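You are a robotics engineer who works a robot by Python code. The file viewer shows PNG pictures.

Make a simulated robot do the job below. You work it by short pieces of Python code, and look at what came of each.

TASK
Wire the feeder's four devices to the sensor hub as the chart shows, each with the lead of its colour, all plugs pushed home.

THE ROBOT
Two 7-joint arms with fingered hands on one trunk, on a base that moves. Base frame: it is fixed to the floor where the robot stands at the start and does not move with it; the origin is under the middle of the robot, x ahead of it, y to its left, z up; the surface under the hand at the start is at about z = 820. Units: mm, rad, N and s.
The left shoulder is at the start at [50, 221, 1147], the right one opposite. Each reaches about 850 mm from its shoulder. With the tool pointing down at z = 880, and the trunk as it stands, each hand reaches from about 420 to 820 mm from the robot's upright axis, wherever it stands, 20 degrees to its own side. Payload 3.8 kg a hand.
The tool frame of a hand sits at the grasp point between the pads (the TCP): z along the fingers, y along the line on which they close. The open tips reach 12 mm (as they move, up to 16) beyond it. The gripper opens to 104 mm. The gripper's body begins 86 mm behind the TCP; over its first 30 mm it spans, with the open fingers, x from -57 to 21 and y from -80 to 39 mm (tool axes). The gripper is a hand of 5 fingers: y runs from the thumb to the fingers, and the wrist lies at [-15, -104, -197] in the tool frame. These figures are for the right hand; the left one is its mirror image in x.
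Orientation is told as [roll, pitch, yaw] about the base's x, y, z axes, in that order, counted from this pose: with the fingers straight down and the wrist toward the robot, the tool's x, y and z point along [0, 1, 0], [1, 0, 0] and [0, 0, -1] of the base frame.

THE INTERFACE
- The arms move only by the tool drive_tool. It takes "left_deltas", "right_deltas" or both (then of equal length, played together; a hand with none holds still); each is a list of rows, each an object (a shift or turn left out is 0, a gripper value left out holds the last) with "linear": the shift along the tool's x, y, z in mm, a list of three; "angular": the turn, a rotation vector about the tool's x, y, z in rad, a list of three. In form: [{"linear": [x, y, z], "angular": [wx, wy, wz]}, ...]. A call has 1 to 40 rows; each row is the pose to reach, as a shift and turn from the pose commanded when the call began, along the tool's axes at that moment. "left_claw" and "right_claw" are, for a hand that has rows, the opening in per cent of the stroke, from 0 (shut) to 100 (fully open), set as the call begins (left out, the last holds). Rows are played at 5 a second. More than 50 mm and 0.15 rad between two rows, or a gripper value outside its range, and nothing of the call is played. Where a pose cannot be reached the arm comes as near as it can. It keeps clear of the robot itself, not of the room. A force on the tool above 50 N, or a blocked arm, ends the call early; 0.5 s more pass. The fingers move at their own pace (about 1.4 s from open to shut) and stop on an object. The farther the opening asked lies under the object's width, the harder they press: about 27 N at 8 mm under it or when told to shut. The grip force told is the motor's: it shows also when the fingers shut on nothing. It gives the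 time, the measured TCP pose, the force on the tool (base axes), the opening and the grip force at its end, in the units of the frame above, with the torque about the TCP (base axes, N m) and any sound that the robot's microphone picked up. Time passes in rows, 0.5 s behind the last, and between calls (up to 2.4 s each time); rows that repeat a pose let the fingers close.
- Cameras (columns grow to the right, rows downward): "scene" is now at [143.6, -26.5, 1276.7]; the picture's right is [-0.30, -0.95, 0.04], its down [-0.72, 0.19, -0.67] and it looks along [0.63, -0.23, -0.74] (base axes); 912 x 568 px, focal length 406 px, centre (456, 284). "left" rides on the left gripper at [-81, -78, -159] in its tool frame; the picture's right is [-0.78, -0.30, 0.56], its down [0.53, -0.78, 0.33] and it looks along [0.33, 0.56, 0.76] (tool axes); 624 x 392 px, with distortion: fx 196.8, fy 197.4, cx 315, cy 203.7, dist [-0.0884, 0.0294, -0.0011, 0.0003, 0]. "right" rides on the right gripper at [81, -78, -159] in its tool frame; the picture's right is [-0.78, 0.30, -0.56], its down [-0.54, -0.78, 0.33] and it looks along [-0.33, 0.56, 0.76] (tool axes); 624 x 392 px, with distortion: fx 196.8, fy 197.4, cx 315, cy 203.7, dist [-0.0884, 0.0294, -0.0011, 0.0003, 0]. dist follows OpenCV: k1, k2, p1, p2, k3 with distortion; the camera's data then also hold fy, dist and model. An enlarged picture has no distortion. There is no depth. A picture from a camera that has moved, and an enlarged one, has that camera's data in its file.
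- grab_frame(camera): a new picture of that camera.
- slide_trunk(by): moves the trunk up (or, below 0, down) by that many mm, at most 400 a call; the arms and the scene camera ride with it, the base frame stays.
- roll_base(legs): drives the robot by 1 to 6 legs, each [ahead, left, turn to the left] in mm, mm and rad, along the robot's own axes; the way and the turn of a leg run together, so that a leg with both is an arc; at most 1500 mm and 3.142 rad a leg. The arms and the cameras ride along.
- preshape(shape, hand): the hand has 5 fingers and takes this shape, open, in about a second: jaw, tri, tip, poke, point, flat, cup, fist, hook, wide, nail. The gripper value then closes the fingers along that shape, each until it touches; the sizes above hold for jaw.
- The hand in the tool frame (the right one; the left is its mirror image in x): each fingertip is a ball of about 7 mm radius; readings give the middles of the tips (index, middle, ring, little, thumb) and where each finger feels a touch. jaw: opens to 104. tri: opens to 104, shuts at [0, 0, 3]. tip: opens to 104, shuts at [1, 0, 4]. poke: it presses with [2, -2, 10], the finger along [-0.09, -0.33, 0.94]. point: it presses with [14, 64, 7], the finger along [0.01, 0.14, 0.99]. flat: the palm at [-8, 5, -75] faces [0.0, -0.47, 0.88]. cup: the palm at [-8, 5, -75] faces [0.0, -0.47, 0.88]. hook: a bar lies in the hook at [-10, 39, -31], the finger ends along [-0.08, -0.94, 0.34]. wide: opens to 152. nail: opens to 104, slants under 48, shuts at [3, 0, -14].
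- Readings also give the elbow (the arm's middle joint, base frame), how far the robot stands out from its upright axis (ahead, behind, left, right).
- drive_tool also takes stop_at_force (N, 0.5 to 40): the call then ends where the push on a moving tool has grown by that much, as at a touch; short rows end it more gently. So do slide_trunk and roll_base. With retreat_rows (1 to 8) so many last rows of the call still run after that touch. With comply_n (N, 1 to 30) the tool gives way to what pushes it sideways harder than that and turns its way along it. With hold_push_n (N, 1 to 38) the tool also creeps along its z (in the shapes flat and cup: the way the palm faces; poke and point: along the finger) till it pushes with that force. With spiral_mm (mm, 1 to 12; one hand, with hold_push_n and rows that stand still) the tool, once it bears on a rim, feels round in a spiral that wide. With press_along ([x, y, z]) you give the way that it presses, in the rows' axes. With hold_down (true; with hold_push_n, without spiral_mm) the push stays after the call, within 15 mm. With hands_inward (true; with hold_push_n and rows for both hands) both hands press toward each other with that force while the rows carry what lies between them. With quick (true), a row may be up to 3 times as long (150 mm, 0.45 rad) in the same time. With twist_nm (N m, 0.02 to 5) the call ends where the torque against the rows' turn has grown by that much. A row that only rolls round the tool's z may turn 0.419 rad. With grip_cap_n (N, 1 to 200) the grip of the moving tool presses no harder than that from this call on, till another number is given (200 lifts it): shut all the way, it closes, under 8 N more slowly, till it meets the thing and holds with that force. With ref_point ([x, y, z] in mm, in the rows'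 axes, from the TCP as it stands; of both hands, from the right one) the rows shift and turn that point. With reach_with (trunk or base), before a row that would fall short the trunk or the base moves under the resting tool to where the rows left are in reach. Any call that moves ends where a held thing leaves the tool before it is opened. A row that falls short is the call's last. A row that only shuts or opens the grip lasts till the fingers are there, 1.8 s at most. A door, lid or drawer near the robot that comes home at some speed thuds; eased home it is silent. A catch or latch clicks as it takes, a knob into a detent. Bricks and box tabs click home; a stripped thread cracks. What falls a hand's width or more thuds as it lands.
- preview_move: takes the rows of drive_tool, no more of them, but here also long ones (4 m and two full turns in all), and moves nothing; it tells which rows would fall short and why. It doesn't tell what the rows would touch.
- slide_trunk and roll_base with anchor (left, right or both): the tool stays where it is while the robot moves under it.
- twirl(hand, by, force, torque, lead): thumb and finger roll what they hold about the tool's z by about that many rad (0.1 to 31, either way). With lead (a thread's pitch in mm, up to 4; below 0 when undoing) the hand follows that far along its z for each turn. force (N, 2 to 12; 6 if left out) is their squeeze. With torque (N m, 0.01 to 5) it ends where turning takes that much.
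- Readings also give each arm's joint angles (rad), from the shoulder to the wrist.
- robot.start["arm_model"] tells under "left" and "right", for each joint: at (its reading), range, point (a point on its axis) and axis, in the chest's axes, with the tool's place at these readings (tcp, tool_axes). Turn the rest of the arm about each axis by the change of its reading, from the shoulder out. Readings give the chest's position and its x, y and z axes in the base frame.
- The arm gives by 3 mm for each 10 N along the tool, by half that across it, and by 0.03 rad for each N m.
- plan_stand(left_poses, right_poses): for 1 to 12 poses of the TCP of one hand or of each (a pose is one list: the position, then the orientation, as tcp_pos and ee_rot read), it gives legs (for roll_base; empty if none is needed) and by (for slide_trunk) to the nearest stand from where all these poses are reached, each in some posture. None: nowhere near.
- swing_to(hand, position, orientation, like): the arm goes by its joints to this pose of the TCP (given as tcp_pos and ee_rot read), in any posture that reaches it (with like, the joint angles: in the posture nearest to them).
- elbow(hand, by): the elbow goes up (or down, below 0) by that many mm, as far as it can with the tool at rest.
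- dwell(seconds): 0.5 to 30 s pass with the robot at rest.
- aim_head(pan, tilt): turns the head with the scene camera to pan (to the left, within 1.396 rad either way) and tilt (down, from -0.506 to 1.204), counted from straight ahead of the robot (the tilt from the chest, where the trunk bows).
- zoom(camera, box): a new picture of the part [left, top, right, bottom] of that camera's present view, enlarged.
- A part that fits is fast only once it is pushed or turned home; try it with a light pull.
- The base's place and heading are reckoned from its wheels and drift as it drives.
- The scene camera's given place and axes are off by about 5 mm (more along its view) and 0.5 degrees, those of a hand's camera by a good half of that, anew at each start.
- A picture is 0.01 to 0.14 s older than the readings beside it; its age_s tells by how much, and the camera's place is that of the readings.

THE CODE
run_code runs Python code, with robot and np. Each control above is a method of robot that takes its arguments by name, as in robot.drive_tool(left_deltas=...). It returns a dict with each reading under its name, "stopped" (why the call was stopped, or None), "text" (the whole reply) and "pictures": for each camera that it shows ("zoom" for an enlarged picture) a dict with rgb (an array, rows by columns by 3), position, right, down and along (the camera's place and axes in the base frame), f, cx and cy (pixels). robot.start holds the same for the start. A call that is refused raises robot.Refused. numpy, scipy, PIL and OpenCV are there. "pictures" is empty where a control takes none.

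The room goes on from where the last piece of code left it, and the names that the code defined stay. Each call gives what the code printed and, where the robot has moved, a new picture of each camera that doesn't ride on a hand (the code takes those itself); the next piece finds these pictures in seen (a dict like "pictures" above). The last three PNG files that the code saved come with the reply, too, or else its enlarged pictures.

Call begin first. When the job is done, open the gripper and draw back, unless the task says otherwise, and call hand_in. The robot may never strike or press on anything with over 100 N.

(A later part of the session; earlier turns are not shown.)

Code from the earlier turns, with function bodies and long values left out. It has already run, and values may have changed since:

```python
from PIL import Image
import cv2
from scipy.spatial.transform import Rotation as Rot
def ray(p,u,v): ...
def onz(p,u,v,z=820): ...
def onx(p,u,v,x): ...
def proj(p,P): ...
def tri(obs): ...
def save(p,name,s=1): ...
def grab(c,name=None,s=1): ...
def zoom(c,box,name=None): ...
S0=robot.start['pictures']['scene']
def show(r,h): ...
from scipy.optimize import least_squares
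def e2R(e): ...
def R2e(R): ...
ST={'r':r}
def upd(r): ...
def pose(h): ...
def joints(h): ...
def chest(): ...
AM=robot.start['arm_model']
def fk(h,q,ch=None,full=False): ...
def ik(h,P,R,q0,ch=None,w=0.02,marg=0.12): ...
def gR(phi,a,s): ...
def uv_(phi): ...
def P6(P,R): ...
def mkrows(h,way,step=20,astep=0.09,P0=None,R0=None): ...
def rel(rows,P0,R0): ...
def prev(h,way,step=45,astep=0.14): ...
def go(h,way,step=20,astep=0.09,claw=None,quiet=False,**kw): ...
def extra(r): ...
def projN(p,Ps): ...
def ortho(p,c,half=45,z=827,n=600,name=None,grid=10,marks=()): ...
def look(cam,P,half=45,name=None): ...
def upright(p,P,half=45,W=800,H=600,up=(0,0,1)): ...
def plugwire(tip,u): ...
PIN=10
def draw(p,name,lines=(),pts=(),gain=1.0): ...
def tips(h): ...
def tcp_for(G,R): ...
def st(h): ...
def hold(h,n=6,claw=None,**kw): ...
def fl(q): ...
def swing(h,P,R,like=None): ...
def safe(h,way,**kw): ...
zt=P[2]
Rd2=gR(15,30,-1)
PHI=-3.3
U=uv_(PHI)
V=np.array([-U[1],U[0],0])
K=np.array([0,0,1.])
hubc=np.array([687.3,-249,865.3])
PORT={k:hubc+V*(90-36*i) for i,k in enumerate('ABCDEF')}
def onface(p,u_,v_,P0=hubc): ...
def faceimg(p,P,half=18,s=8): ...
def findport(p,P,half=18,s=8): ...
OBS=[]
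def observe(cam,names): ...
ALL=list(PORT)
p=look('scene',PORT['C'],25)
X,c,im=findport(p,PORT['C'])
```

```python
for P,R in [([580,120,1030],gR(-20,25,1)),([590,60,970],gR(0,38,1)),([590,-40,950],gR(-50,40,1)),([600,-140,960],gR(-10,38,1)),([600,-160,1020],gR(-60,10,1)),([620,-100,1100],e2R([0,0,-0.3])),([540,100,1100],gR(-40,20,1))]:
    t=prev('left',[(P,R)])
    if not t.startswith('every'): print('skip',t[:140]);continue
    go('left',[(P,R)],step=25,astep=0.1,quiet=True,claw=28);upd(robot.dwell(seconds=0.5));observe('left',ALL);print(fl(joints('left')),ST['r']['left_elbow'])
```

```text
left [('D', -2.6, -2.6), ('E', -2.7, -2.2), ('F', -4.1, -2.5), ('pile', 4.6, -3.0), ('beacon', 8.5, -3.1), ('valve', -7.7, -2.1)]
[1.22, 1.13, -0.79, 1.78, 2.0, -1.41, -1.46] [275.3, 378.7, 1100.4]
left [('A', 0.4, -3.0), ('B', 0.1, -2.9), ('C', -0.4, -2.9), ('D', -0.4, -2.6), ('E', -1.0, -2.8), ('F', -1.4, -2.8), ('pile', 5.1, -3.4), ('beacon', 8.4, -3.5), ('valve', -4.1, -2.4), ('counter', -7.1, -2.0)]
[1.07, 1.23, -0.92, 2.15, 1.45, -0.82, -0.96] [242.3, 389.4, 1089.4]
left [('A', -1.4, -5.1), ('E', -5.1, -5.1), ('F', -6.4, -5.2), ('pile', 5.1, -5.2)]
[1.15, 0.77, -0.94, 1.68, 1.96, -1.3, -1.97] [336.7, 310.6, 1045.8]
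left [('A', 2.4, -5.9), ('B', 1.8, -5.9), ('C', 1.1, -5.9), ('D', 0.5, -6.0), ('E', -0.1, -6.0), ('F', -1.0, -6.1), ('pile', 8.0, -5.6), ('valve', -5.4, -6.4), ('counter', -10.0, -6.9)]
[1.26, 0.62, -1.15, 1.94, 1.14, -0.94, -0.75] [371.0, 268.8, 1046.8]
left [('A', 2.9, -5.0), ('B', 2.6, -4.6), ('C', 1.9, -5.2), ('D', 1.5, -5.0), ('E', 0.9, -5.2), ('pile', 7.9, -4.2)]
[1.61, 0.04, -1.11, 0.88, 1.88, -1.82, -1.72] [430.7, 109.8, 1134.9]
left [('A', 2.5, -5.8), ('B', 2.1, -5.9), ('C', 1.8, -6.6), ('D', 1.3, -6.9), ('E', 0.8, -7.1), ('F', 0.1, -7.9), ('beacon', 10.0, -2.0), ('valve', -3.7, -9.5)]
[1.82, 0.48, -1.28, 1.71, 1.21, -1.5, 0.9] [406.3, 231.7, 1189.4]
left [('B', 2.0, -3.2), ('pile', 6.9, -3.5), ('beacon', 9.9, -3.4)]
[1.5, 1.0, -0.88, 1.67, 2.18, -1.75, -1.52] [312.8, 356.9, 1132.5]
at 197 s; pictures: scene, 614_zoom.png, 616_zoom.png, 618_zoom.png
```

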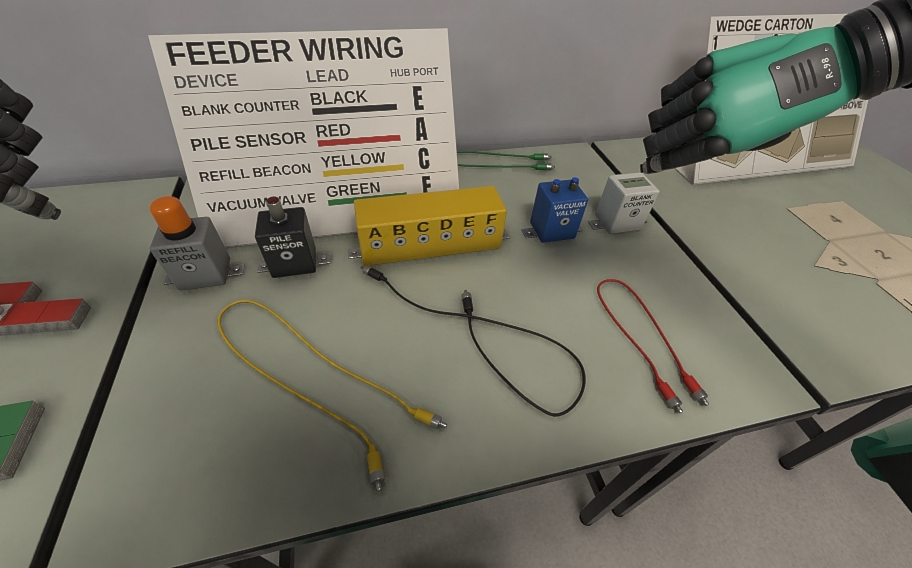

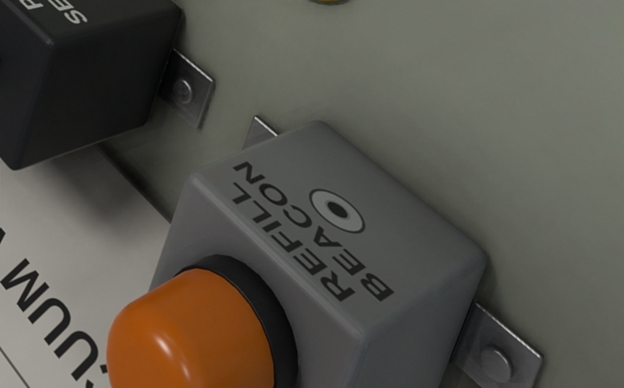

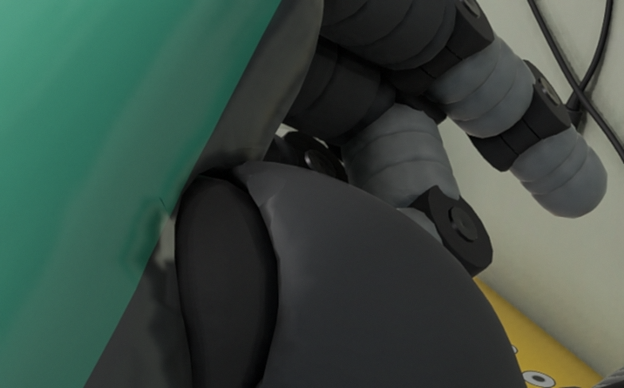

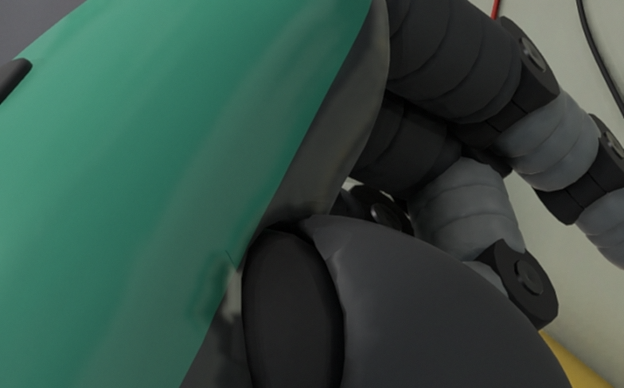

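```python
def corr(p,c):
    B=np.array([p['right'],p['down'],p['along']]).T
    Bn=B@Rot.from_rotvec(np.array(c[3:])/1000).as_matrix()
    q=dict(p);q['position']=np.array(p['position'])+B@c[:3];q['right'],q['down'],q['along']=Bn.T;return q
good=[o for o in OBS if abs((onface(o['p'],*o['uv'],PORT[o['k']])-PORT[o['k']])@V)<9.8]
print(len(good),len(OBS))
DEV=['pile','beacon','valve','counter']
def unpack(x):
    C=dict(left=x[0:6],right=x[6:12],scene=x[12:18]);c=x[18:21];ph=x[21];sp=x[22]
    u=uv_(ph);v=np.array([-u[1],u[0],0]);Pt={k:c+v*sp*(2.5-i) for i,k in enumerate('ABCDEF')}
    for i,k in enumerate(DEV): Pt[k]=c+v*x[23+3*i]+u*x[24+3*i]+K*x[25+3*i]
    return C,Pt
def res(x,full=False):
    C,Pt=unpack(x);rs=[]
    for o in good:
        q=corr(o['p'],C[o['cam']]);o_,d=ray(q,*o['uv']);e=Pt[o['k']]-o_;e=e-d*(e@d)
        rs.append(np.array([e@q['right'],e@q['down'],e@q['along']])*(0.3 if o['cam']=='scene' and not full else 1))
    if full: return np.array(rs)
    return np.r_[np.ravel(rs),x[0:3]/4,x[3:6]/8,x[6:9]/4,x[9:12]/8,x[12:15]/6,x[15:18]/10,x[24::3]/2,x[25::3]/1]
x0=np.r_[np.zeros(18),hubc,PHI,36,np.ravel([[(PORT[k]-hubc)@V,0,0] for k in DEV])]
s=least_squares(res,x0,loss='soft_l1');CAL,Pt=unpack(s.x)
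print(CAL);print(np.round(s.x[18:],2).tolist())
rs=res(s.x,True)
for c in CAL: print(c,np.sqrt((rs[[o['cam']==c for o in good]]**2).sum(1).mean()))
print(Pt)
```

```text
147 154
{'left': array([-3.4, -0.6,  1.7, -2.9,  6. , -0.9]), 'right': array([-0.8,  0.3,  1.6,  1.5, -3.7,  1.5]), 'scene': array([-1.5,  2.4, -8.3,  0.3, -0.1, -5.4])}
[686.02, -245.78, 863.95, -3.4, 35.96, 219.35, -0.0, 0.21, 348.39, 0.47, 0.03, -220.04, 0.21, -0.39, -351.08, 1.2, -0.56]
left 1.0116942231538095
right 1.0504401535899852
scene 0.5955507911616956
{'A': array([ 691.4, -156. ,  863.9]), 'B': array([ 689.2, -191.9,  863.9]), 'C': array([ 687.1, -227.8,  863.9]), 'D': array([ 685. , -263.7,  863.9]), 'E': array([ 682.8, -299.6,  863.9]), 'F': array([ 680.7, -335.5,  863.9]), 'pile': array([699. , -26.8, 864.2]), 'beacon': array([707.2, 102. , 864. ]), 'valve': array([ 673.2, -465.4,  863.6]), 'counter': array([ 666.4, -596.3,  863.4])}
at 197 s; pictures: none, as the robot has not moved
```

```python
PORT=Pt;PHI=float(s.x[21]);U=uv_(PHI);V=np.array([-U[1],U[0],0]);hubc=s.x[18:21].copy();ZT=819.2;ZP=826.2
def grab(c,name=None,s=1):
    p=corr(robot.grab_frame(camera=c)['pictures'][c],CAL[c])
    if name: save(p,name,s)
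    return p
def zoom(c,box,name=None):
    p=corr(robot.zoom(camera=c,box=[int(round(x)) for x in box])['pictures']['zoom'],CAL[c])
    if name: save(p,name)
    return p
Zs=look('scene',[580,-260,ZP],45,'a.png')
Zl=look('right',[580,-260,ZP],45,'b.png')
```

```text
at 197 s; pictures: a.png, b.png
```

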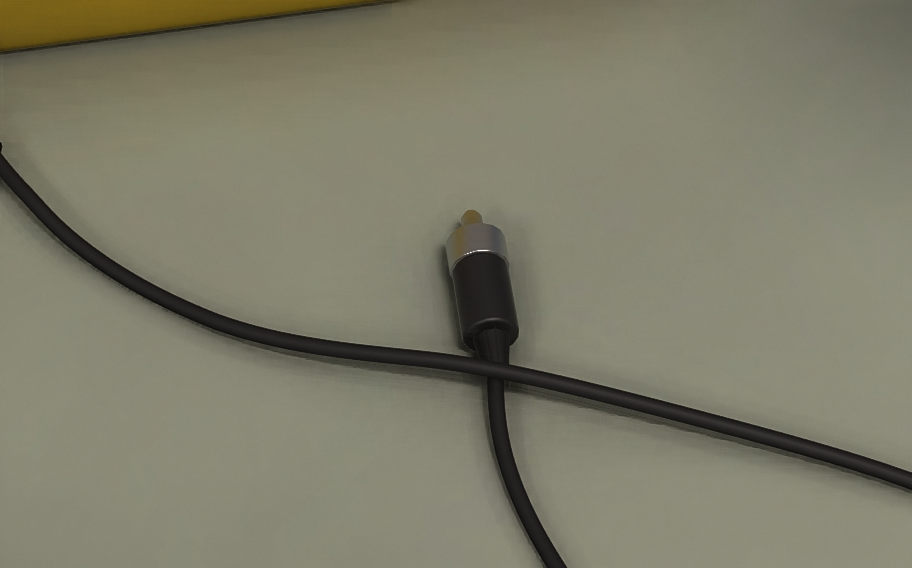

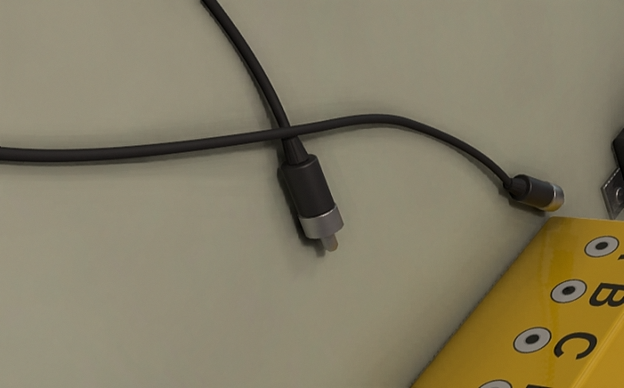

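```python
def plug_on_table(p,tipuv,rearuv):
    a=onz(p,*tipuv,ZP);b=onz(p,*rearuv,ZP);u=(a-b)/np.linalg.norm(a-b)
    print('tipball',a,'len',round(np.linalg.norm(a-b),1),'phi',round(np.degrees(np.arctan2(u[1],u[0])),1))
    return a+2.5*u,u,np.degrees(np.arctan2(u[1],u[0]))
tipP,u,phi=plug_on_table(Zs,(471.5,219),(491,335))
plug_on_table(Zl,(331,244),(299,166))
CAMT={h:dict(pos=np.array([sx*81,-78,-159.]),B=np.array([[-0.78,sx*0.30,-sx*0.56],[-sx*0.535,-0.78,0.33],[-sx*0.33,0.56,0.76]]).T) for h,sx in [('left',-1),('right',1)]}
POLY=np.array([(0,250),(100,225),(150,215),(200,175),(255,150),(310,155),(355,190),(365,300),(340,335),(225,340),(210,392),(0,392)],np.float32)
def pixfree(h,P,R,T):
    c=CAMT[h]['B'].T@(R.T@(T-P)-CAMT[h]['pos'])
    if c[2]<20: return -999
    uv=np.array([315,203.7])+197*c[:2]/c[2]
    if h=='right': uv[0]=630-uv[0]
    return min(-cv2.pointPolygonTest(POLY,(float(uv[0]),float(uv[1])),True),uv[0]-40,584-uv[0],uv[1]-35,357-uv[1])
def campos(h,P,R): return np.array(P)+R@CAMT[h]['pos']
def viewpose(h,T,az,el,dist,ok,n=4):
    # az: azimuth of the line from the target to the camera
    C=T+dist*(uv_(az)*np.cos(np.radians(el))+K*np.sin(np.radians(el)));out=[]
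    for ph in range(-120,121,10):
        for a in range(-20,61,10):
            R=gR(ph,a,1 if h=='left' else -1);P=C-R@CAMT[h]['pos']
            m=pixfree(h,P,R,T)
            if m>15 and ok(P): out.append((min(m,50)-0.1*abs(ph),ph,a,P,R))
    out.sort(key=lambda x:-x[0]);res_=[]
    for m,ph,a,P,R in out[:25]:
        q,e,ea=ik(h,P,R,joints(h))
        if e<1 and ea<0.01: res_.append((P,R));print('view',ph,a,P,round(m),fl(q))
        if len(res_)>=n: break
    return res_
def clear(P): return (P[2]>885 and P[0]<630) or (P[2]>1000 and P[0]<730) or (P[2]>1130 and P[0]<820)
T=PORT['E']-U*15
vs=viewpose('left',T,115,22,380,lambda P:clear(P) and P[1]>-170)
vt=viewpose('left',T,100,72,400,lambda P:clear(P) )
```

```text
tipball [ 598.8 -270.7  826.2] len 37.2 phi -10.5
tipball [ 598.8 -267.3  826.2] len 35.3 phi -8.0
view -50 60 [ 573.7 -166.1  996.9] 30 [1.1, 0.63, -0.96, 1.84, 1.84, -0.93, -1.97]
view -40 60 [ 605.3 -153.7  996.9] 20 [1.12, 0.66, -0.99, 1.85, 1.71, -0.81, -1.81]
view -70 50 [ 505.1 -169.5  966.1] 9 [1.14, 0.56, -1.02, 1.78, 1.98, -1.25, -2.09]
view 70 -20 [ 727.1 -183.3 1067.3] 43 [1.66, 0.17, -1.15, 1.08, 1.27, -1.18, 0.63]
view 80 -20 [ 727.  -169.1 1067.3] 42 [1.59, 0.2, -1.07, 1.2, 1.06, -1.27, 0.85]
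at 197 s; pictures: none, as the robot has not moved
```

```python
vs=viewpose('left',T,103,20,430,lambda P:clear(P) and P[1]>-150,n=2)
VS=vs[0];safe('left',[VS],step=25,astep=0.1,claw=5)
G=tipP-u*(PIN+21)+[0,1.5,0];phi=-9.5;u=uv_(phi);A_=45
Rg=gR(phi,A_,-1)
r=safe('right',[([560,-300,960],Rg),(tcp_for(G+[0,0,25],Rg),Rg)],claw=25)
def views(h,Gc,u,cams=('right','left'),half=40,gain=1.3,wire=True):
    out=[]
    for c,nm in zip(cams,'abc'):
        Z=upright(look(c,Gc,half*1.3),Gc,half);out.append(Z)
        draw(Z,nm+'.png',plugwire(Gc+u*31,u) if wire else (),tips(h)[[0,4]],gain)
    return out
views('right',G,u);
```

```text
view -20 60 [ 717.7  -39.3 1001.7] 48 [1.16, 0.76, -0.95, 1.66, 1.67, -0.73, -1.74]
view -70 60 [ 564.6  -99.1 1001.7] 32 [1.1, 0.64, -0.85, 1.62, 2.15, -1.39, -2.37]
left tcp [ 717.6  -39.3 1001.8] rot [  60.2   -0.2 -110.3] F [-0.8  0.2  0.3] M [0.02, -0.03, -0.05] open 6.0 gf 0.1 stopped None
   q [1.17, 0.76, -0.96, 1.65, 1.69, -0.72, -1.76] elbow [342.3, 308.6, 1047.8]
right tcp [ 571.4 -263.7  852.4] rot [-45.3   0.1  80.8] F [ 0.1 -0.2 -0.1] M [-0.03, 0.0, 0.01] open 24.0 gf 0.1 stopped None
   q [0.66, 1.24, -0.96, 2.23, 0.64, -0.53, -0.49] elbow [210.5, -589.6, 1054.0]
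at 203 s; pictures: scene, a.png, b.png
```

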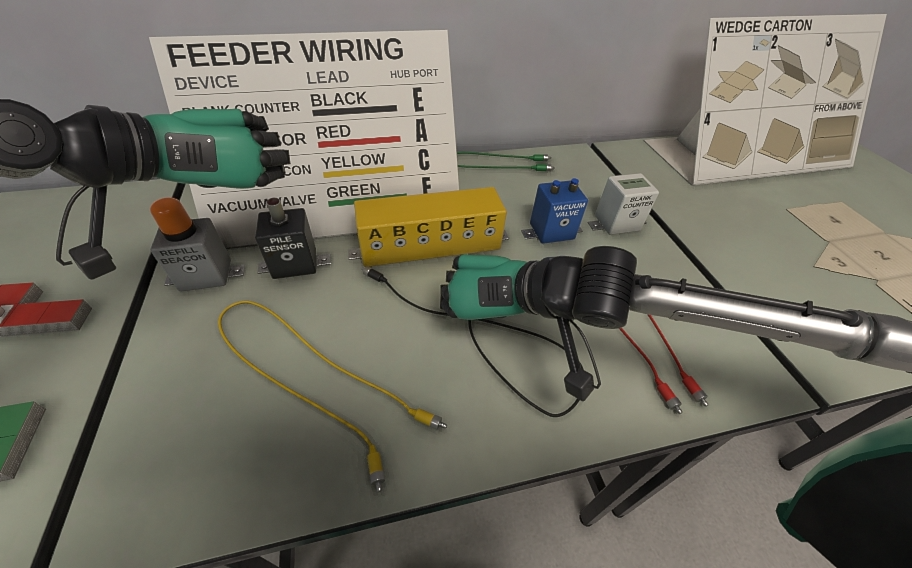

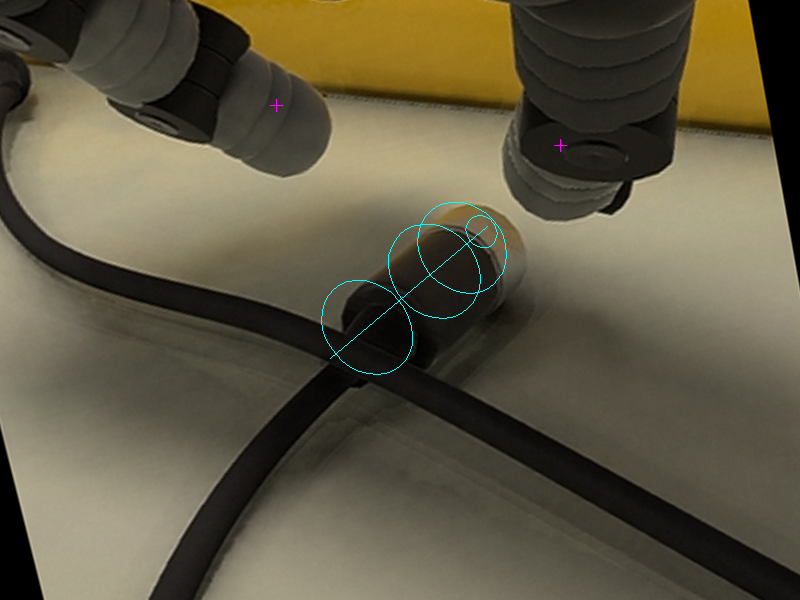

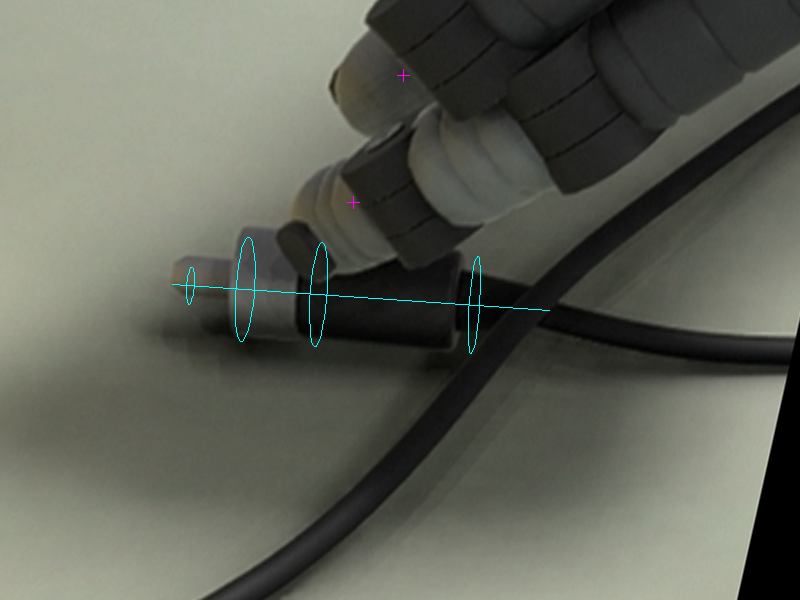

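```python
PIN=8.5
G=G+[1.0,-2.3,0]
def pick(h,G,R,lift=30,push=2.5):
    r=go(h,[(tcp_for(G+[0,0,12],R),R)],step=6,quiet=True)
    r=go(h,[(tcp_for(G+[0,0,-4],R),R)],step=1.5,stop_at_force=2,quiet=True);show(r,h);st(h)
    dn=[float(x) for x in pose(h)[1].T@[0,0,-1]]
    r=hold(h,8,0,hold_push_n=push,press_along=dn);show(r,h);st(h)
    P,R_=pose(h)
    r=go(h,[(P+[0,0,lift],R)],step=6);st(h);return r
def pinch(h):
    P,R=pose(h);t=ST['r'].get(h+'_touch')
    if t and t[0] and t[4]: return P+R@((np.array(t[0])+t[4])/2)
    return P+R@[0,0,4]
r=pick('right',G,Rg)
views('right',pinch('right'),u);
```

```text
right tcp [ 569.6 -266.4  831.5] rot [-45.   -0.4  80.6] F [1.1 0.  1.7] M [0.02, -0.02, 0.01] open 25.8 gf 0.0 stopped stopped in row 9 (right hand): the force on the tool changed by as much as was asked; the commanded pose now lies on the row's line, as far along as the tool got
   tips [ 0.  20.   4.6] [ -1.4 -20.8   2.8] touch [[3.6, 21.9, 11.7], None, None, None, [3.7, -24.3, 11.8]] open 25.8 gf 0.0
right tcp [ 570.1 -264.2  839. ] rot [-45.7  -0.8  80.6] F [ 5.8  2.8 16.4] M [0.17, -0.04, -0.07] open 1.7 gf 17.2 stopped None
   tips [10.4  8.1  5.2] [ -4.7 -11.3   3.3] touch [[10.7, 7.0, 8.2], None, None, None, [-0.2, -7.3, 2.9]] open 1.7 gf 17.2
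!! short 27.3 0.002 stopped in row 4 (right hand): the held thing left the tool; the commanded pose is now the measured one
right tcp [ 569.3 -266.1  841.8] rot [-45.    0.1  80.4] F [ 0.3  0.2 -0.6] M [0.0, 0.0, 0.0] open 0.5 gf 20.2 stopped stopped in row 4 (right hand): the held thing left the tool; the commanded pose is now the measured one
   tips [  4.8 -14.4  -4.8] [-6.   9.  -4.1] touch None open 0.5 gf 20.2
at 210 s; pictures: scene, a.png, b.png
```

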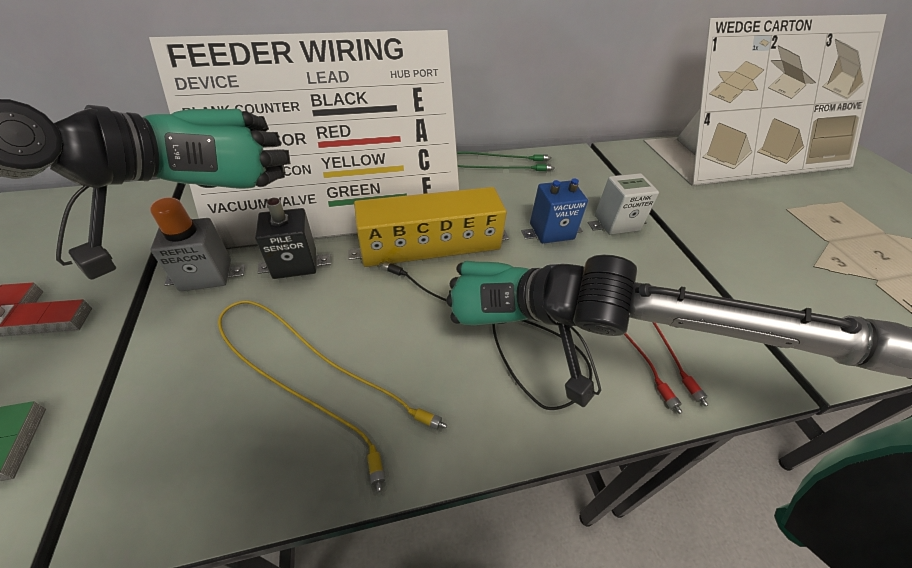

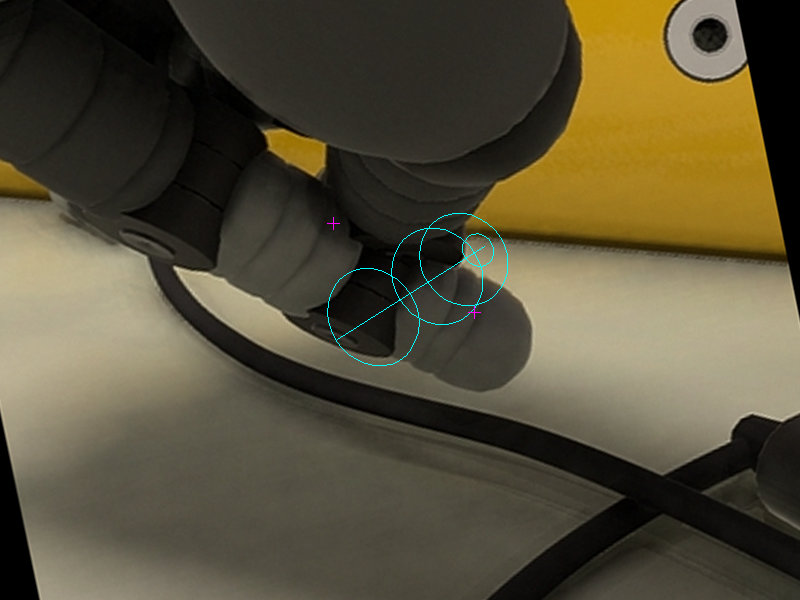

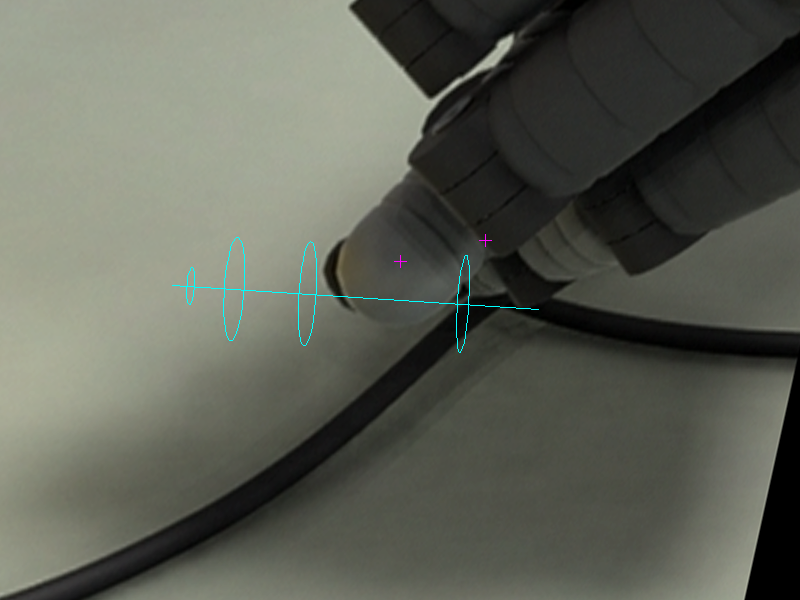

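```python
P,R=pose('right')
r=go('right',[(P+[0,0,40],R)],step=10,claw=30);st('right')
r=safe('right',[([560,-400,1050],gR(0,20,-1))],step=25)
r=safe('left',[([600,150,1080],gR(-30,40,1))],step=25)
r=upd(robot.preshape(shape='tri',hand='right'));r=hold('right',6,26);st('right');print(r['right_fingertips'])
Zc=look('scene',[580,-260,827],120,'b.png')
rng=np.random.default_rng(0)
def iks(h,P,R,n=24,ch=None):
    rg=np.array(AM[h]['range']);out=[]
    for i in range(n):
        q0=np.r_[rng.uniform([0.8,0.3,-1.6,1.0],[2.2,1.6,0,2.0]),rng.uniform(-2.5,2.5),rng.choice([-1.2,1.2]),rng.uniform(-2.5,2.5)]
        q,e,ea=ik(h,np.array(P,float),R,q0,ch)
        if e<1 and ea<0.01:
            m=np.minimum(q-rg[:,0],rg[:,1]-q).min();out.append((m,q,fk(h,q,ch,True)[2][3]))
    out.sort(key=lambda x:-x[0]);return out
for k in ['E','F','valve','counter']:
    o=iks('right',PORT[k]-U*20,gR(PHI,0,1));print(k,len(o))
    for m,q,el in o[:3]: print('   ',round(m,2),fl(q),el)
```

```text
right tcp [ 568.6 -266.5  881.8] rot [-45.    0.1  80.4] F [-1.  -0.5 -0.2] M [-0.02, 0.0, 0.02] open 29.4 gf 0.0 stopped None
   tips [ 0.4 22.2  3.8] [ -0.6 -23.9   2.5] touch None open 29.4 gf 0.0
right tcp [ 559.4 -399.8 1049.3] rot [-20.2   0.   90.1] F [-0.4  0.4  0.4] M [-0.02, 0.0, 0.02] open 29.6 gf 0.0 stopped None
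   q [1.12, 1.37, -0.66, 1.85, 2.02, -1.36, -1.24] elbow [213.5, -605.4, 1126.4]
left tcp [ 598.6  149.  1080.2] rot [  40.    -0.1 -119.9] F [ 0.2  0.2 -0.4] M [-0.02, 0.01, -0.03] open 6.0 gf 0.1 stopped None
   q [1.24, 1.18, -0.72, 1.68, 2.16, -1.42, -1.83] elbow [259.5, 385.3, 1109.7]
   tips [ 9.2 20.9  3.7] [  0.4 -21.5   3.2] touch None open 26.5 gf 0.0
[[9.2, 20.9, 3.7], [-8.2, 21.1, 4.1], [-25.3, -6.7, -55.1], [-36.2, -8.6, -62.3], [0.4, -21.5, 3.2]]
E 13
    0.32 [1.85, 0.34, -2.09, 1.23, -1.68, 1.69, -0.66] [ 419.3 -392.8 1177.7]
    0.27 [1.79, 0.37, -1.99, 1.23, -1.76, 1.74, -0.66] [ 418.5 -399.3 1163.9]
    0.21 [1.72, 0.39, -1.87, 1.23, 1.28, -1.8, 2.46] [ 417.  -405.2 1147.3]
F 12
    0.33 [1.85, 0.44, -2.08, 1.29, -1.73, 1.68, -0.69] [ 410.6 -420.7 1177.5]
    0.23 [1.74, 0.49, -1.9, 1.29, -1.87, 1.77, -0.71] [ 407.8 -430.8 1151.7]
    0.22 [1.73, 0.49, -1.88, 1.29, 1.25, -1.78, 2.43] [ 407.4 -431.8 1148.9]
valve 17
    0.42 [1.89, 0.73, -2.13, 1.37, -1.85, 1.59, -0.86] [ 369.2 -495.6 1179.5]
    0.4 [1.87, 0.74, -2.09, 1.37, -1.87, 1.6, -0.86] [ 368.2 -497.6 1174.7]
    0.38 [1.93, 0.72, -2.18, 1.37, -1.81, 1.56, -0.85] [ 370.7 -492.5 1186.1]
counter 21
    0.45 [1.69, 0.98, -1.82, 1.25, -2.1, 1.56, -1.16] [ 323.1 -545.3 1141. ]
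    0.43 [1.64, 0.98, -1.74, 1.25, 1.0, -1.58, 1.97] [ 321.4 -546.2 1133.8]
    0.42 [1.89, 0.93, -2.15, 1.25, -1.93, 1.45, -1.11] [ 331.3 -537.7 1171.4]
at 219 s; pictures: scene, b.png
```

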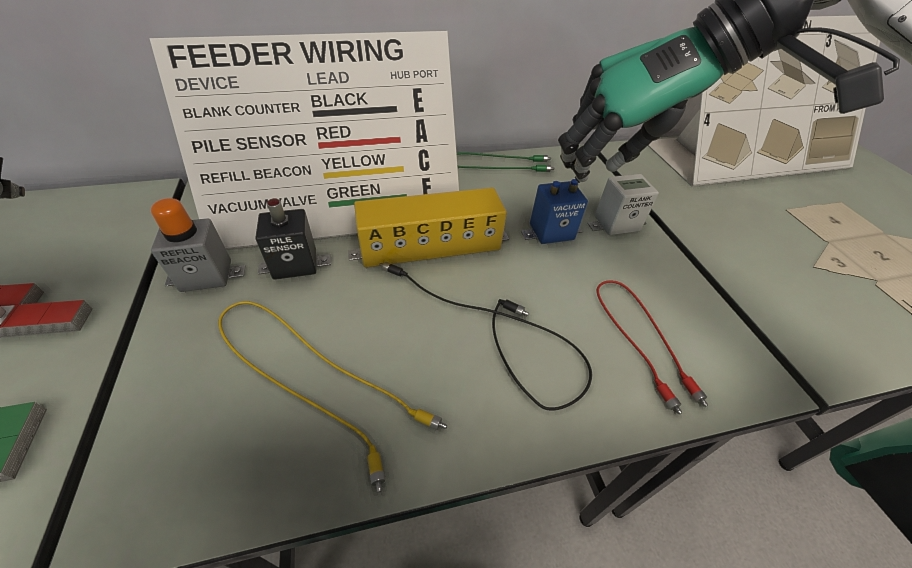

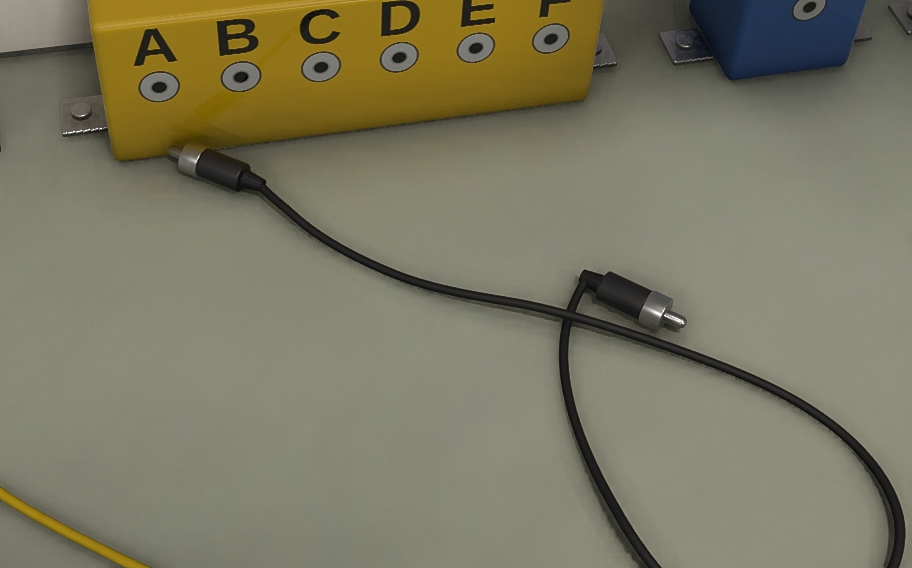

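```python
print([onz(Zc,u_,v_,822) for u_,v_ in [(265,187),(340,250),(430,285),(520,303),(568,315)]])
def drag(h,p0,p1s,R):
    r=safe(h,[([p0[0],p0[1],930],R)],step=25,astep=0.1,claw=3)
    r=go(h,[([p0[0],p0[1],842],R)],step=15,quiet=True)
    r=go(h,[([p0[0],p0[1],822],R)],step=1.5,stop_at_force=2,quiet=True);show(r,h);st(h)
    zt=pose(h)[0][2]
    r=safe(h,[([p[0],p[1],zt],R) for p in p1s],step=5,stop_at_force=10)
    P,_=pose(h);d=np.r_[np.array(p1s[-1])-np.array(([p0]+list(p1s))[-2]),0];d=d/np.linalg.norm(d)
    return go(h,[(P-d*6+[0,0,3],R),(P-d*15+[0,0,70],R)],step=10,quiet=True)
upd(robot.preshape(shape='tip',hand='right'))
drag('right',(622,-240),[(500,-225)],gR(0,25,-1))
r=safe('right',[([560,-420,1060],gR(0,20,-1))],step=25)
Zc=look('scene',[560,-260,827],120,'b.png')
```

```text
[array([ 660.3, -194.8,  822. ]), array([ 615. , -218.2,  822. ]), array([ 585.9, -250.5,  822. ]), array([ 566.6, -284.7,  822. ]), array([ 555.2, -302.3,  822. ])]
right tcp [ 622.1 -240.8  929.6] rot [-24.8  -0.2  90. ] F [0.2 0.1 0.4] M [-0.03, 0.02, 0.01] open 75.2 gf 0.0 stopped None
   q [1.07, 0.96, -0.91, 1.86, 1.51, -1.05, -1.01] elbow [300.8, -543.0, 1055.0]
right tcp [ 622.9 -240.1  832.2] rot [-25.2   0.5  89.9] F [-0.2 -1.   1.9] M [0.0, -0.02, 0.05] open 36.7 gf 0.2 stopped stopped in row 10 (right hand): the force on the tool changed by as much as was asked; the commanded pose now lies on the row's line, as far along as the tool got
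   tips [-0.1 30.2  4.7] [ -0.6 -19.8   3.1] touch [[3.3, 33.4, 12.2], None, None, None, [3.0, -22.8, 12.4]] open 36.7 gf 0.2
right tcp [ 499.9 -226.2  833.8] rot [-25.   -0.3  90. ] F [0.3 0.7 1.9] M [-0.01, 0.0, -0.02] open 1.7 gf 0.0 stopped None
   q [0.75, 1.21, -1.0, 2.25, 1.22, -0.73, -0.8] elbow [222.1, -580.9, 1055.7]
right tcp [ 560.  -418.4 1059.7] rot [-20.   -0.1  90.1] F [-0.1  1.   0. ] M [0.0, -0.01, -0.02] open 2.7 gf 0.1 stopped None
   q [1.12, 1.38, -0.63, 1.79, 2.04, -1.41, -1.28] elbow [209.6, -603.7, 1135.1]
at 238 s; pictures: scene, b.png
```

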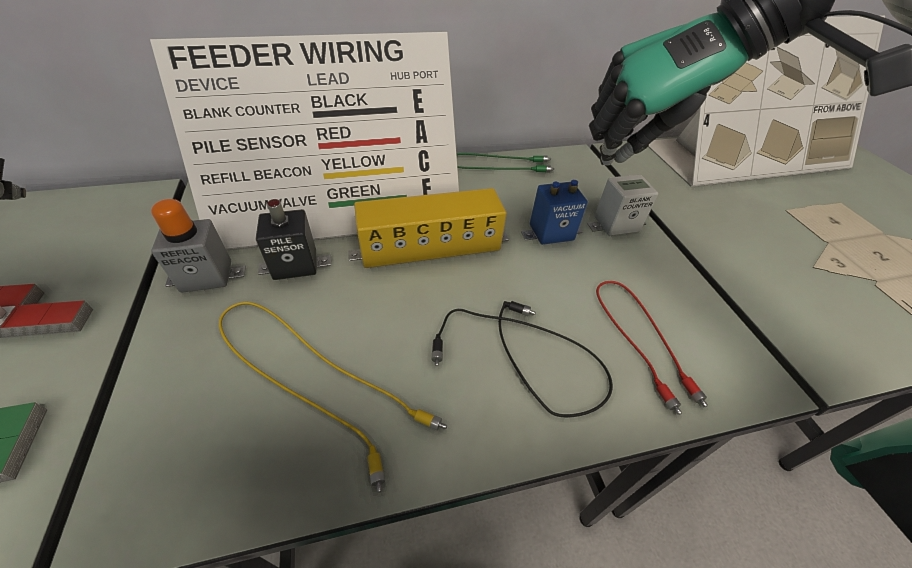

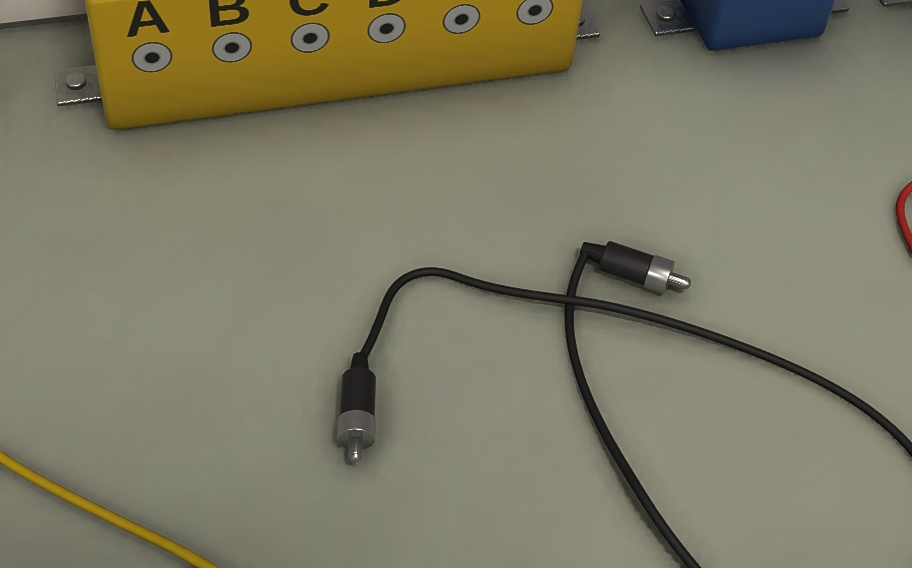

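```python
def setclaw(h,c):
    for i in range(4):
        r=hold(h,5,c)
        if abs(r[h+'_opening']-c*1.04)<4: break
    return r
upd(robot.preshape(shape='tri',hand='right'));setclaw('right',25)
tipP,u,phi=plug_on_table(Zc,(353,456),(359,373))
GD=18.5
G=tipP-u*(PIN+GD);Rg=gR(phi,0,1)
r=safe('right',[(G+[0,0,120],Rg),(tcp_for(G+[0,0,25],Rg),Rg)])
def views(h,Gc,u,cams=('right','left'),half=40,gain=1.3,wire=True):
    out=[]
    for c,nm in zip(cams,'abc'):
        Z=upright(look(c,Gc,half*1.3),Gc,half);out.append(Z)
        draw(Z,nm+'.png',plugwire(Gc+u*(PIN+GD),u) if wire else (),tips(h)[[0,1,4]],gain)
    return out
views('right',G,u,('right','scene'))
print(prev('right',[(G+[0,0,60],Rg),([560,-240,890],gR(80,0,1)),(PORT['E']-U*50,gR(PHI,0,1)),(PORT['E']-U*18,gR(PHI,0,1))]))
```

```text
tipball [ 491.3 -196.2  826.2] len 38.4 phi 161.4
right tcp [ 512.9 -205.1  854.4] rot [ 0.2  0.3 71.7] F [ 1.   0.  -0.2] M [0.01, -0.01, -0.01] open 27.0 gf 0.1 stopped None
   q [0.94, 1.01, -1.01, 2.06, 1.41, -1.04, -0.38] elbow [273.0, -552.9, 1042.3]
every row is in reach
right fingertips at the last pose, as now bent (base frame): [[672.0, -319.0, 860.0], [655.0, -318.0, 860.0], [640.0, -291.0, 919.0], [630.0, -288.0, 926.0], [666.0, -279.0, 862.0]]
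at 246 s; pictures: scene, a.png, b.png
```

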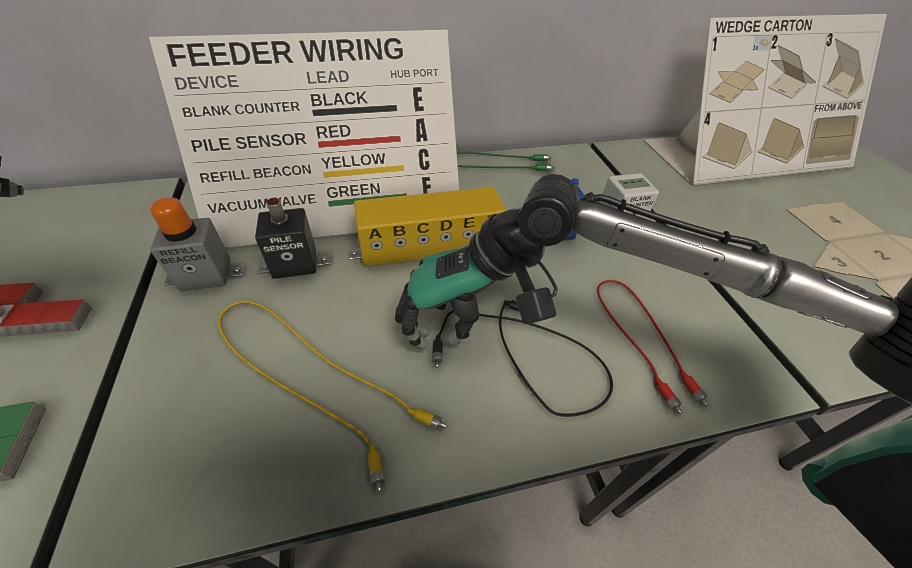

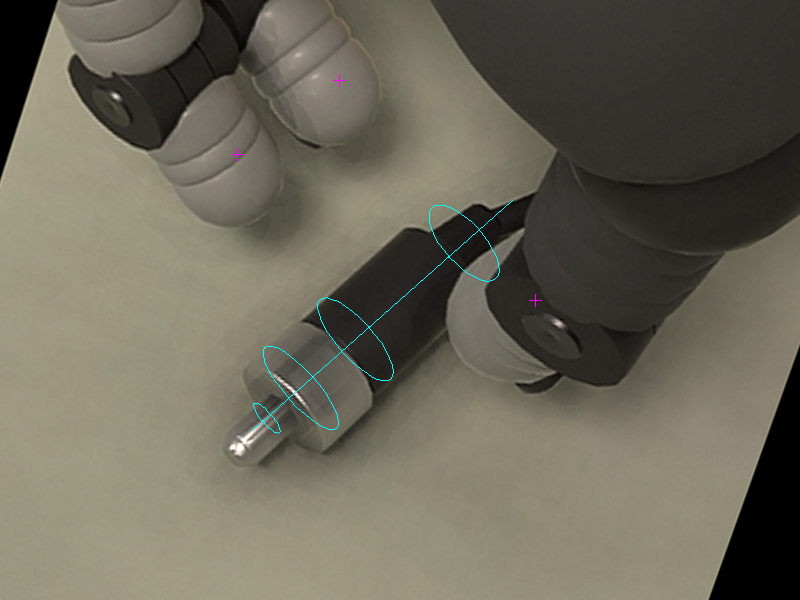

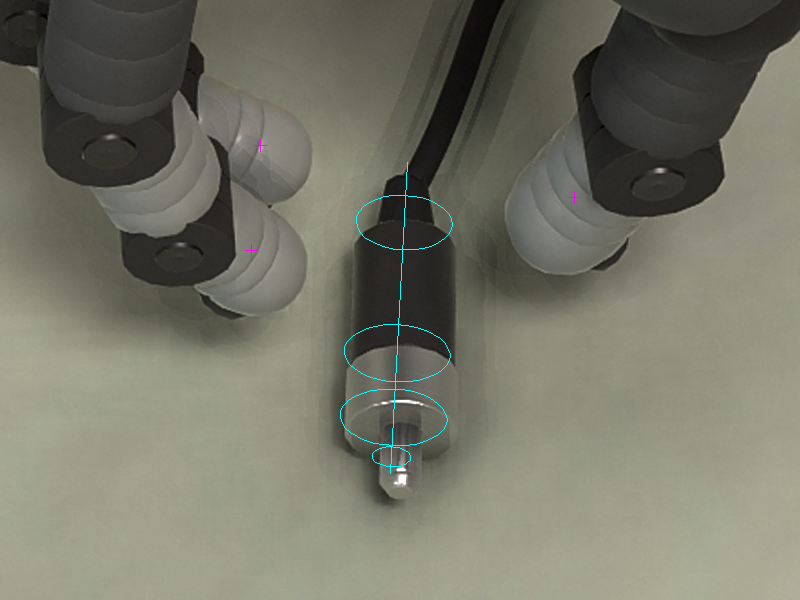

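```python
Z1,Z2=views('right',G,u,('right','scene'))
print(tri([(Z1,241,447),(Z2,400,480)]),onz(Z1,241,447,ZP),onz(Z2,400,480,ZP))
for nm,uv in dict(collarF=(401,430),collarR=(402,374),bodyR=(405,246),rel=(405,186)).items(): print(nm,(onz(Z2,*uv,ZP)-onz(Z2,400,480,ZP))@u)
tipP,u2,phi2=plug_on_table(Z1,(241,447),(492,217));plug_on_table(Z2,(400,480),(405,186))
PIN=10.5
phi=162.5;u=uv_(phi);G=tipP-u*(PIN+GD);Rg=gR(phi,0,1);print(G)
def pick(h,G,R,lift=30,cap=10,back=0.3):
    r=go(h,[(tcp_for(G+[0,0,12],R),R)],step=6,quiet=True)
    r=go(h,[(tcp_for(G+[0,0,-3],R),R)],step=1.2,stop_at_force=1.5,quiet=True);show(r,h);st(h)
    print('   off',pose(h)[0]-tcp_for(G,R))
    r=hold(h,10,0,grip_cap_n=cap);show(r,h);st(h);print(r[h+'_fingertips'][1])
    P,R_=pose(h)
    r=go(h,[(P+[0,0,lift],R)],step=5);st(h);return r
def pinch(h):
    P,R=pose(h);t=ST['r'].get(h+'_touch')
    if t and t[4] and t[0] and t[1]: return P+R@((np.array(t[0])+t[1])/4+np.array(t[4])/2)
    if t and t[0] and t[4]: return P+R@((np.array(t[0])+t[4])/2)
    return P+R@[0,0,5]
r=pick('right',G,Rg)
views('right',pinch('right'),u,('right','scene','left'));
```

```text
(array([ 485.5, -195.9,  829.2]), [0.4, 0.4]) [ 486.3 -195.1  826.2] [ 487.7 -196.3  826.2]
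collarF -7.610231853928962
collarR -16.276352561136054
bodyR -36.67934849719742
rel -46.52872505113415
tipball [ 486.3 -195.1  826.2] len 48.0 phi 162.3
tipball [ 487.7 -196.3  826.2] len 46.6 phi 163.2
[ 511.6 -203.1  826.2]
right tcp [ 512.  -204.2  833.3] rot [-0.2 -0.1 72.2] F [0.  0.2 2.6] M [-0.06, 0.0, 0.01] open 24.5 gf 0.1 stopped stopped in row 11 (right hand): the force on the tool changed by as much as was asked; the commanded pose now lies on the row's line, as far along as the tool got
   tips [ 8.2 20.1  3.6] [  0.2 -19.2   2.8] touch [None, None, None, None, [4.2, -24.1, 11.4]] open 24.5 gf 0.1
   off [ 0.4 -1.1  3.9]
right tcp [ 512.  -204.3  833.4] rot [-0.3 -0.2 72.2] F [-0.3 -0.8  3.3] M [-0.04, -0.01, -0.01] open 7.2 gf 10.5 stopped None
   tips [ 9.3 10.4  4.1] [  0.1 -13.6   2.9] touch [[9.4, 5.9, 4.7], [-8.4, 5.2, 4.6], None, None, [0.2, -9.0, 4.8]] open 7.2 gf 10.5
[-8.7, 10.0, 4.7]
right tcp [ 512.4 -203.7  862.4] rot [ 0.   0.1 72.8] F [ 0.  -0.2  0.3] M [0.0, -0.02, -0.01] open 7.0 gf 9.5 stopped None
   tips [ 9.3 10.4  4.1] [  0.1 -13.6   2.9] touch [[11.0, 6.4, 3.5], [-9.2, 5.0, 5.2], None, None, [-0.2, -8.8, 4.8]] open 7.0 gf 9.5
at 254 s; pictures: scene, a.png, b.png, c.png
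```

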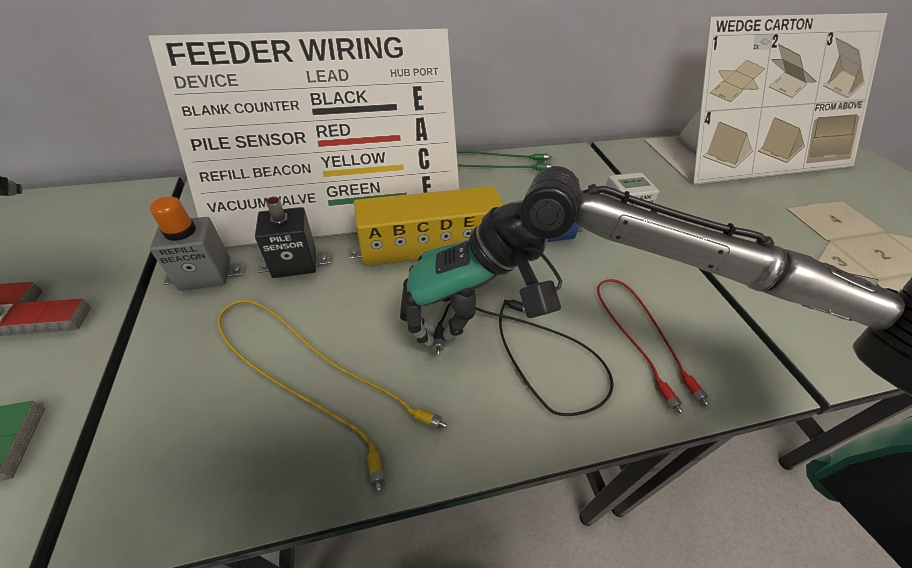

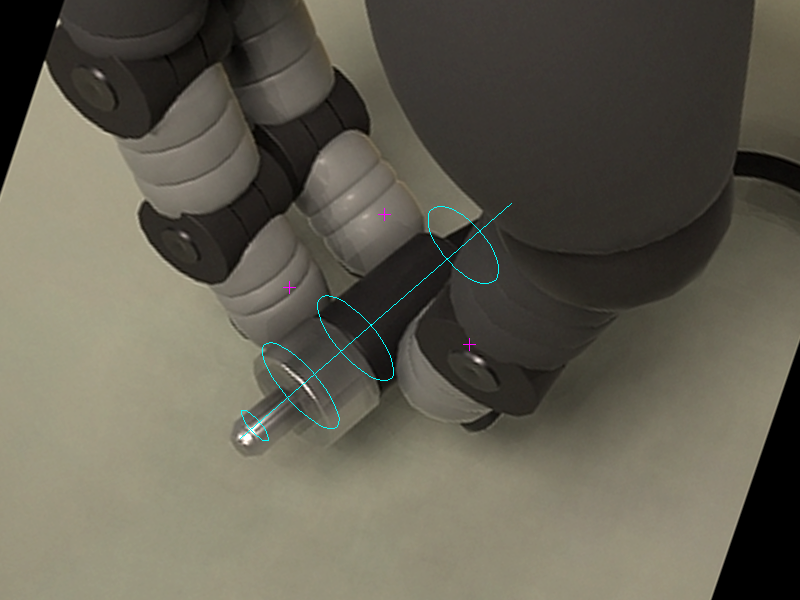

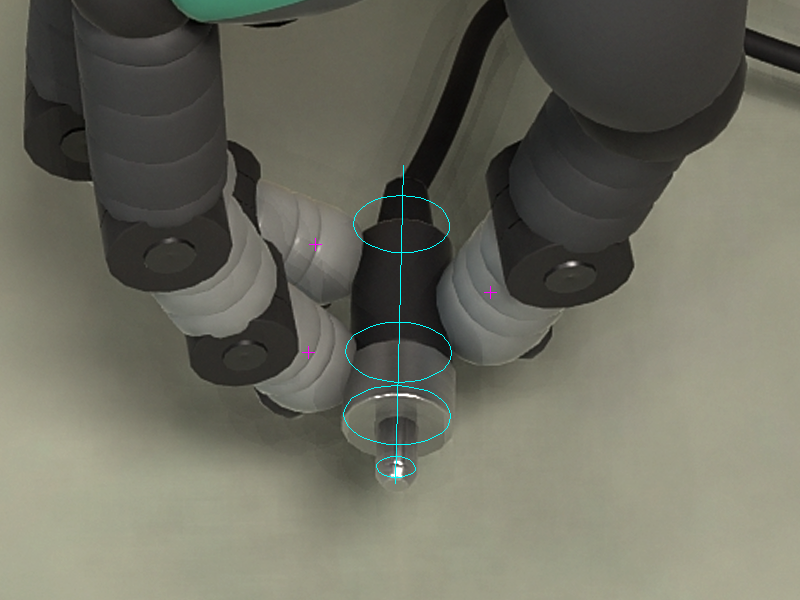

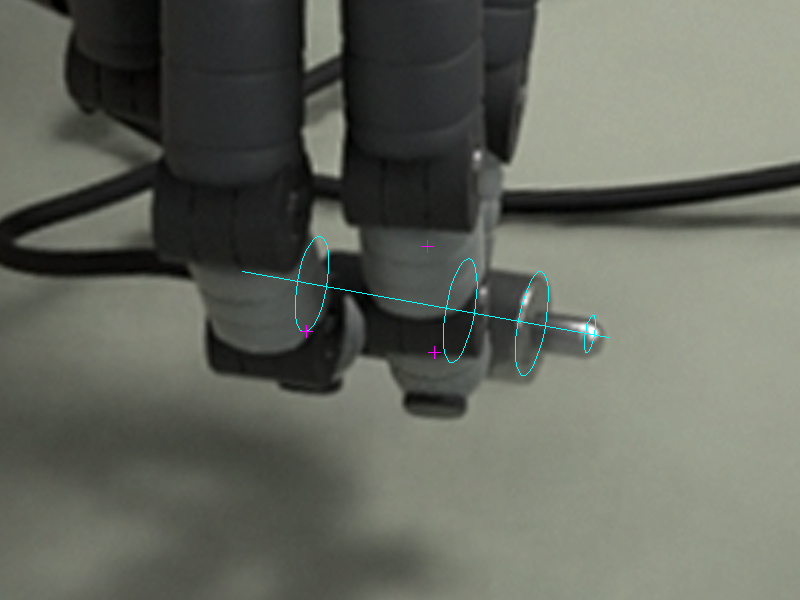

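```python
Z1,Z2,Z3=views('right',pinch('right'),u,('right','scene','left'))
X,e=tri([(Z1,245,441),(Z2,396,472),(Z3,586,335)]);P,R=pose('right');print(X,e,R.T@(X-P))
X2,e=tri([(Z1,297,398),(Z2,397,424),(Z3,527,326)]);print(X2,e,R.T@(X2-P))
TIPT=R.T@(X-P)+[2.5,0,0]
Ri=gR(PHI,0,1)
def tcp_tip(T,R): return np.array(T)-R@TIPT
r=safe('right',[([530,-215,885],gR(140,0,1)),([560,-240,890],gR(80,0,1)),(tcp_tip(PORT['E']-U*45+[0,0,10],Ri),Ri),(tcp_tip(PORT['E']-U*25,Ri),Ri)],step=12,astep=0.08);st('right')
views('right',pinch('right'),U,('right','scene','left'));
```

```text
[ 485.7 -197.   857.2] [1.5, 0.3, 1.2] [27.5 -1.5  5.2]
[ 493.7 -199.6  856.7] [0.8, 0.3, 1.1] [19.1 -1.6  5.7]
right tcp [ 627.9 -298.8  869.3] rot [ -0.3  -0.1 -93.2] F [-0.6 -1.1  0.6] M [-0.01, 0.03, 0.02] open 7.1 gf 9.5 stopped None
   q [1.64, 0.52, -1.7, 1.45, 1.17, -1.94, 2.53] elbow [405.1, -435.7, 1124.0]
   tips [ 9.6 11.5  3.9] [  0.5 -12.9   2.7] touch [[10.0, 5.3, 3.5], [-7.7, 4.7, 4.7], None, None, [1.2, -8.1, 5.0]] open 7.1 gf 9.5
at 263 s; pictures: scene, a.png, b.png, c.png
```

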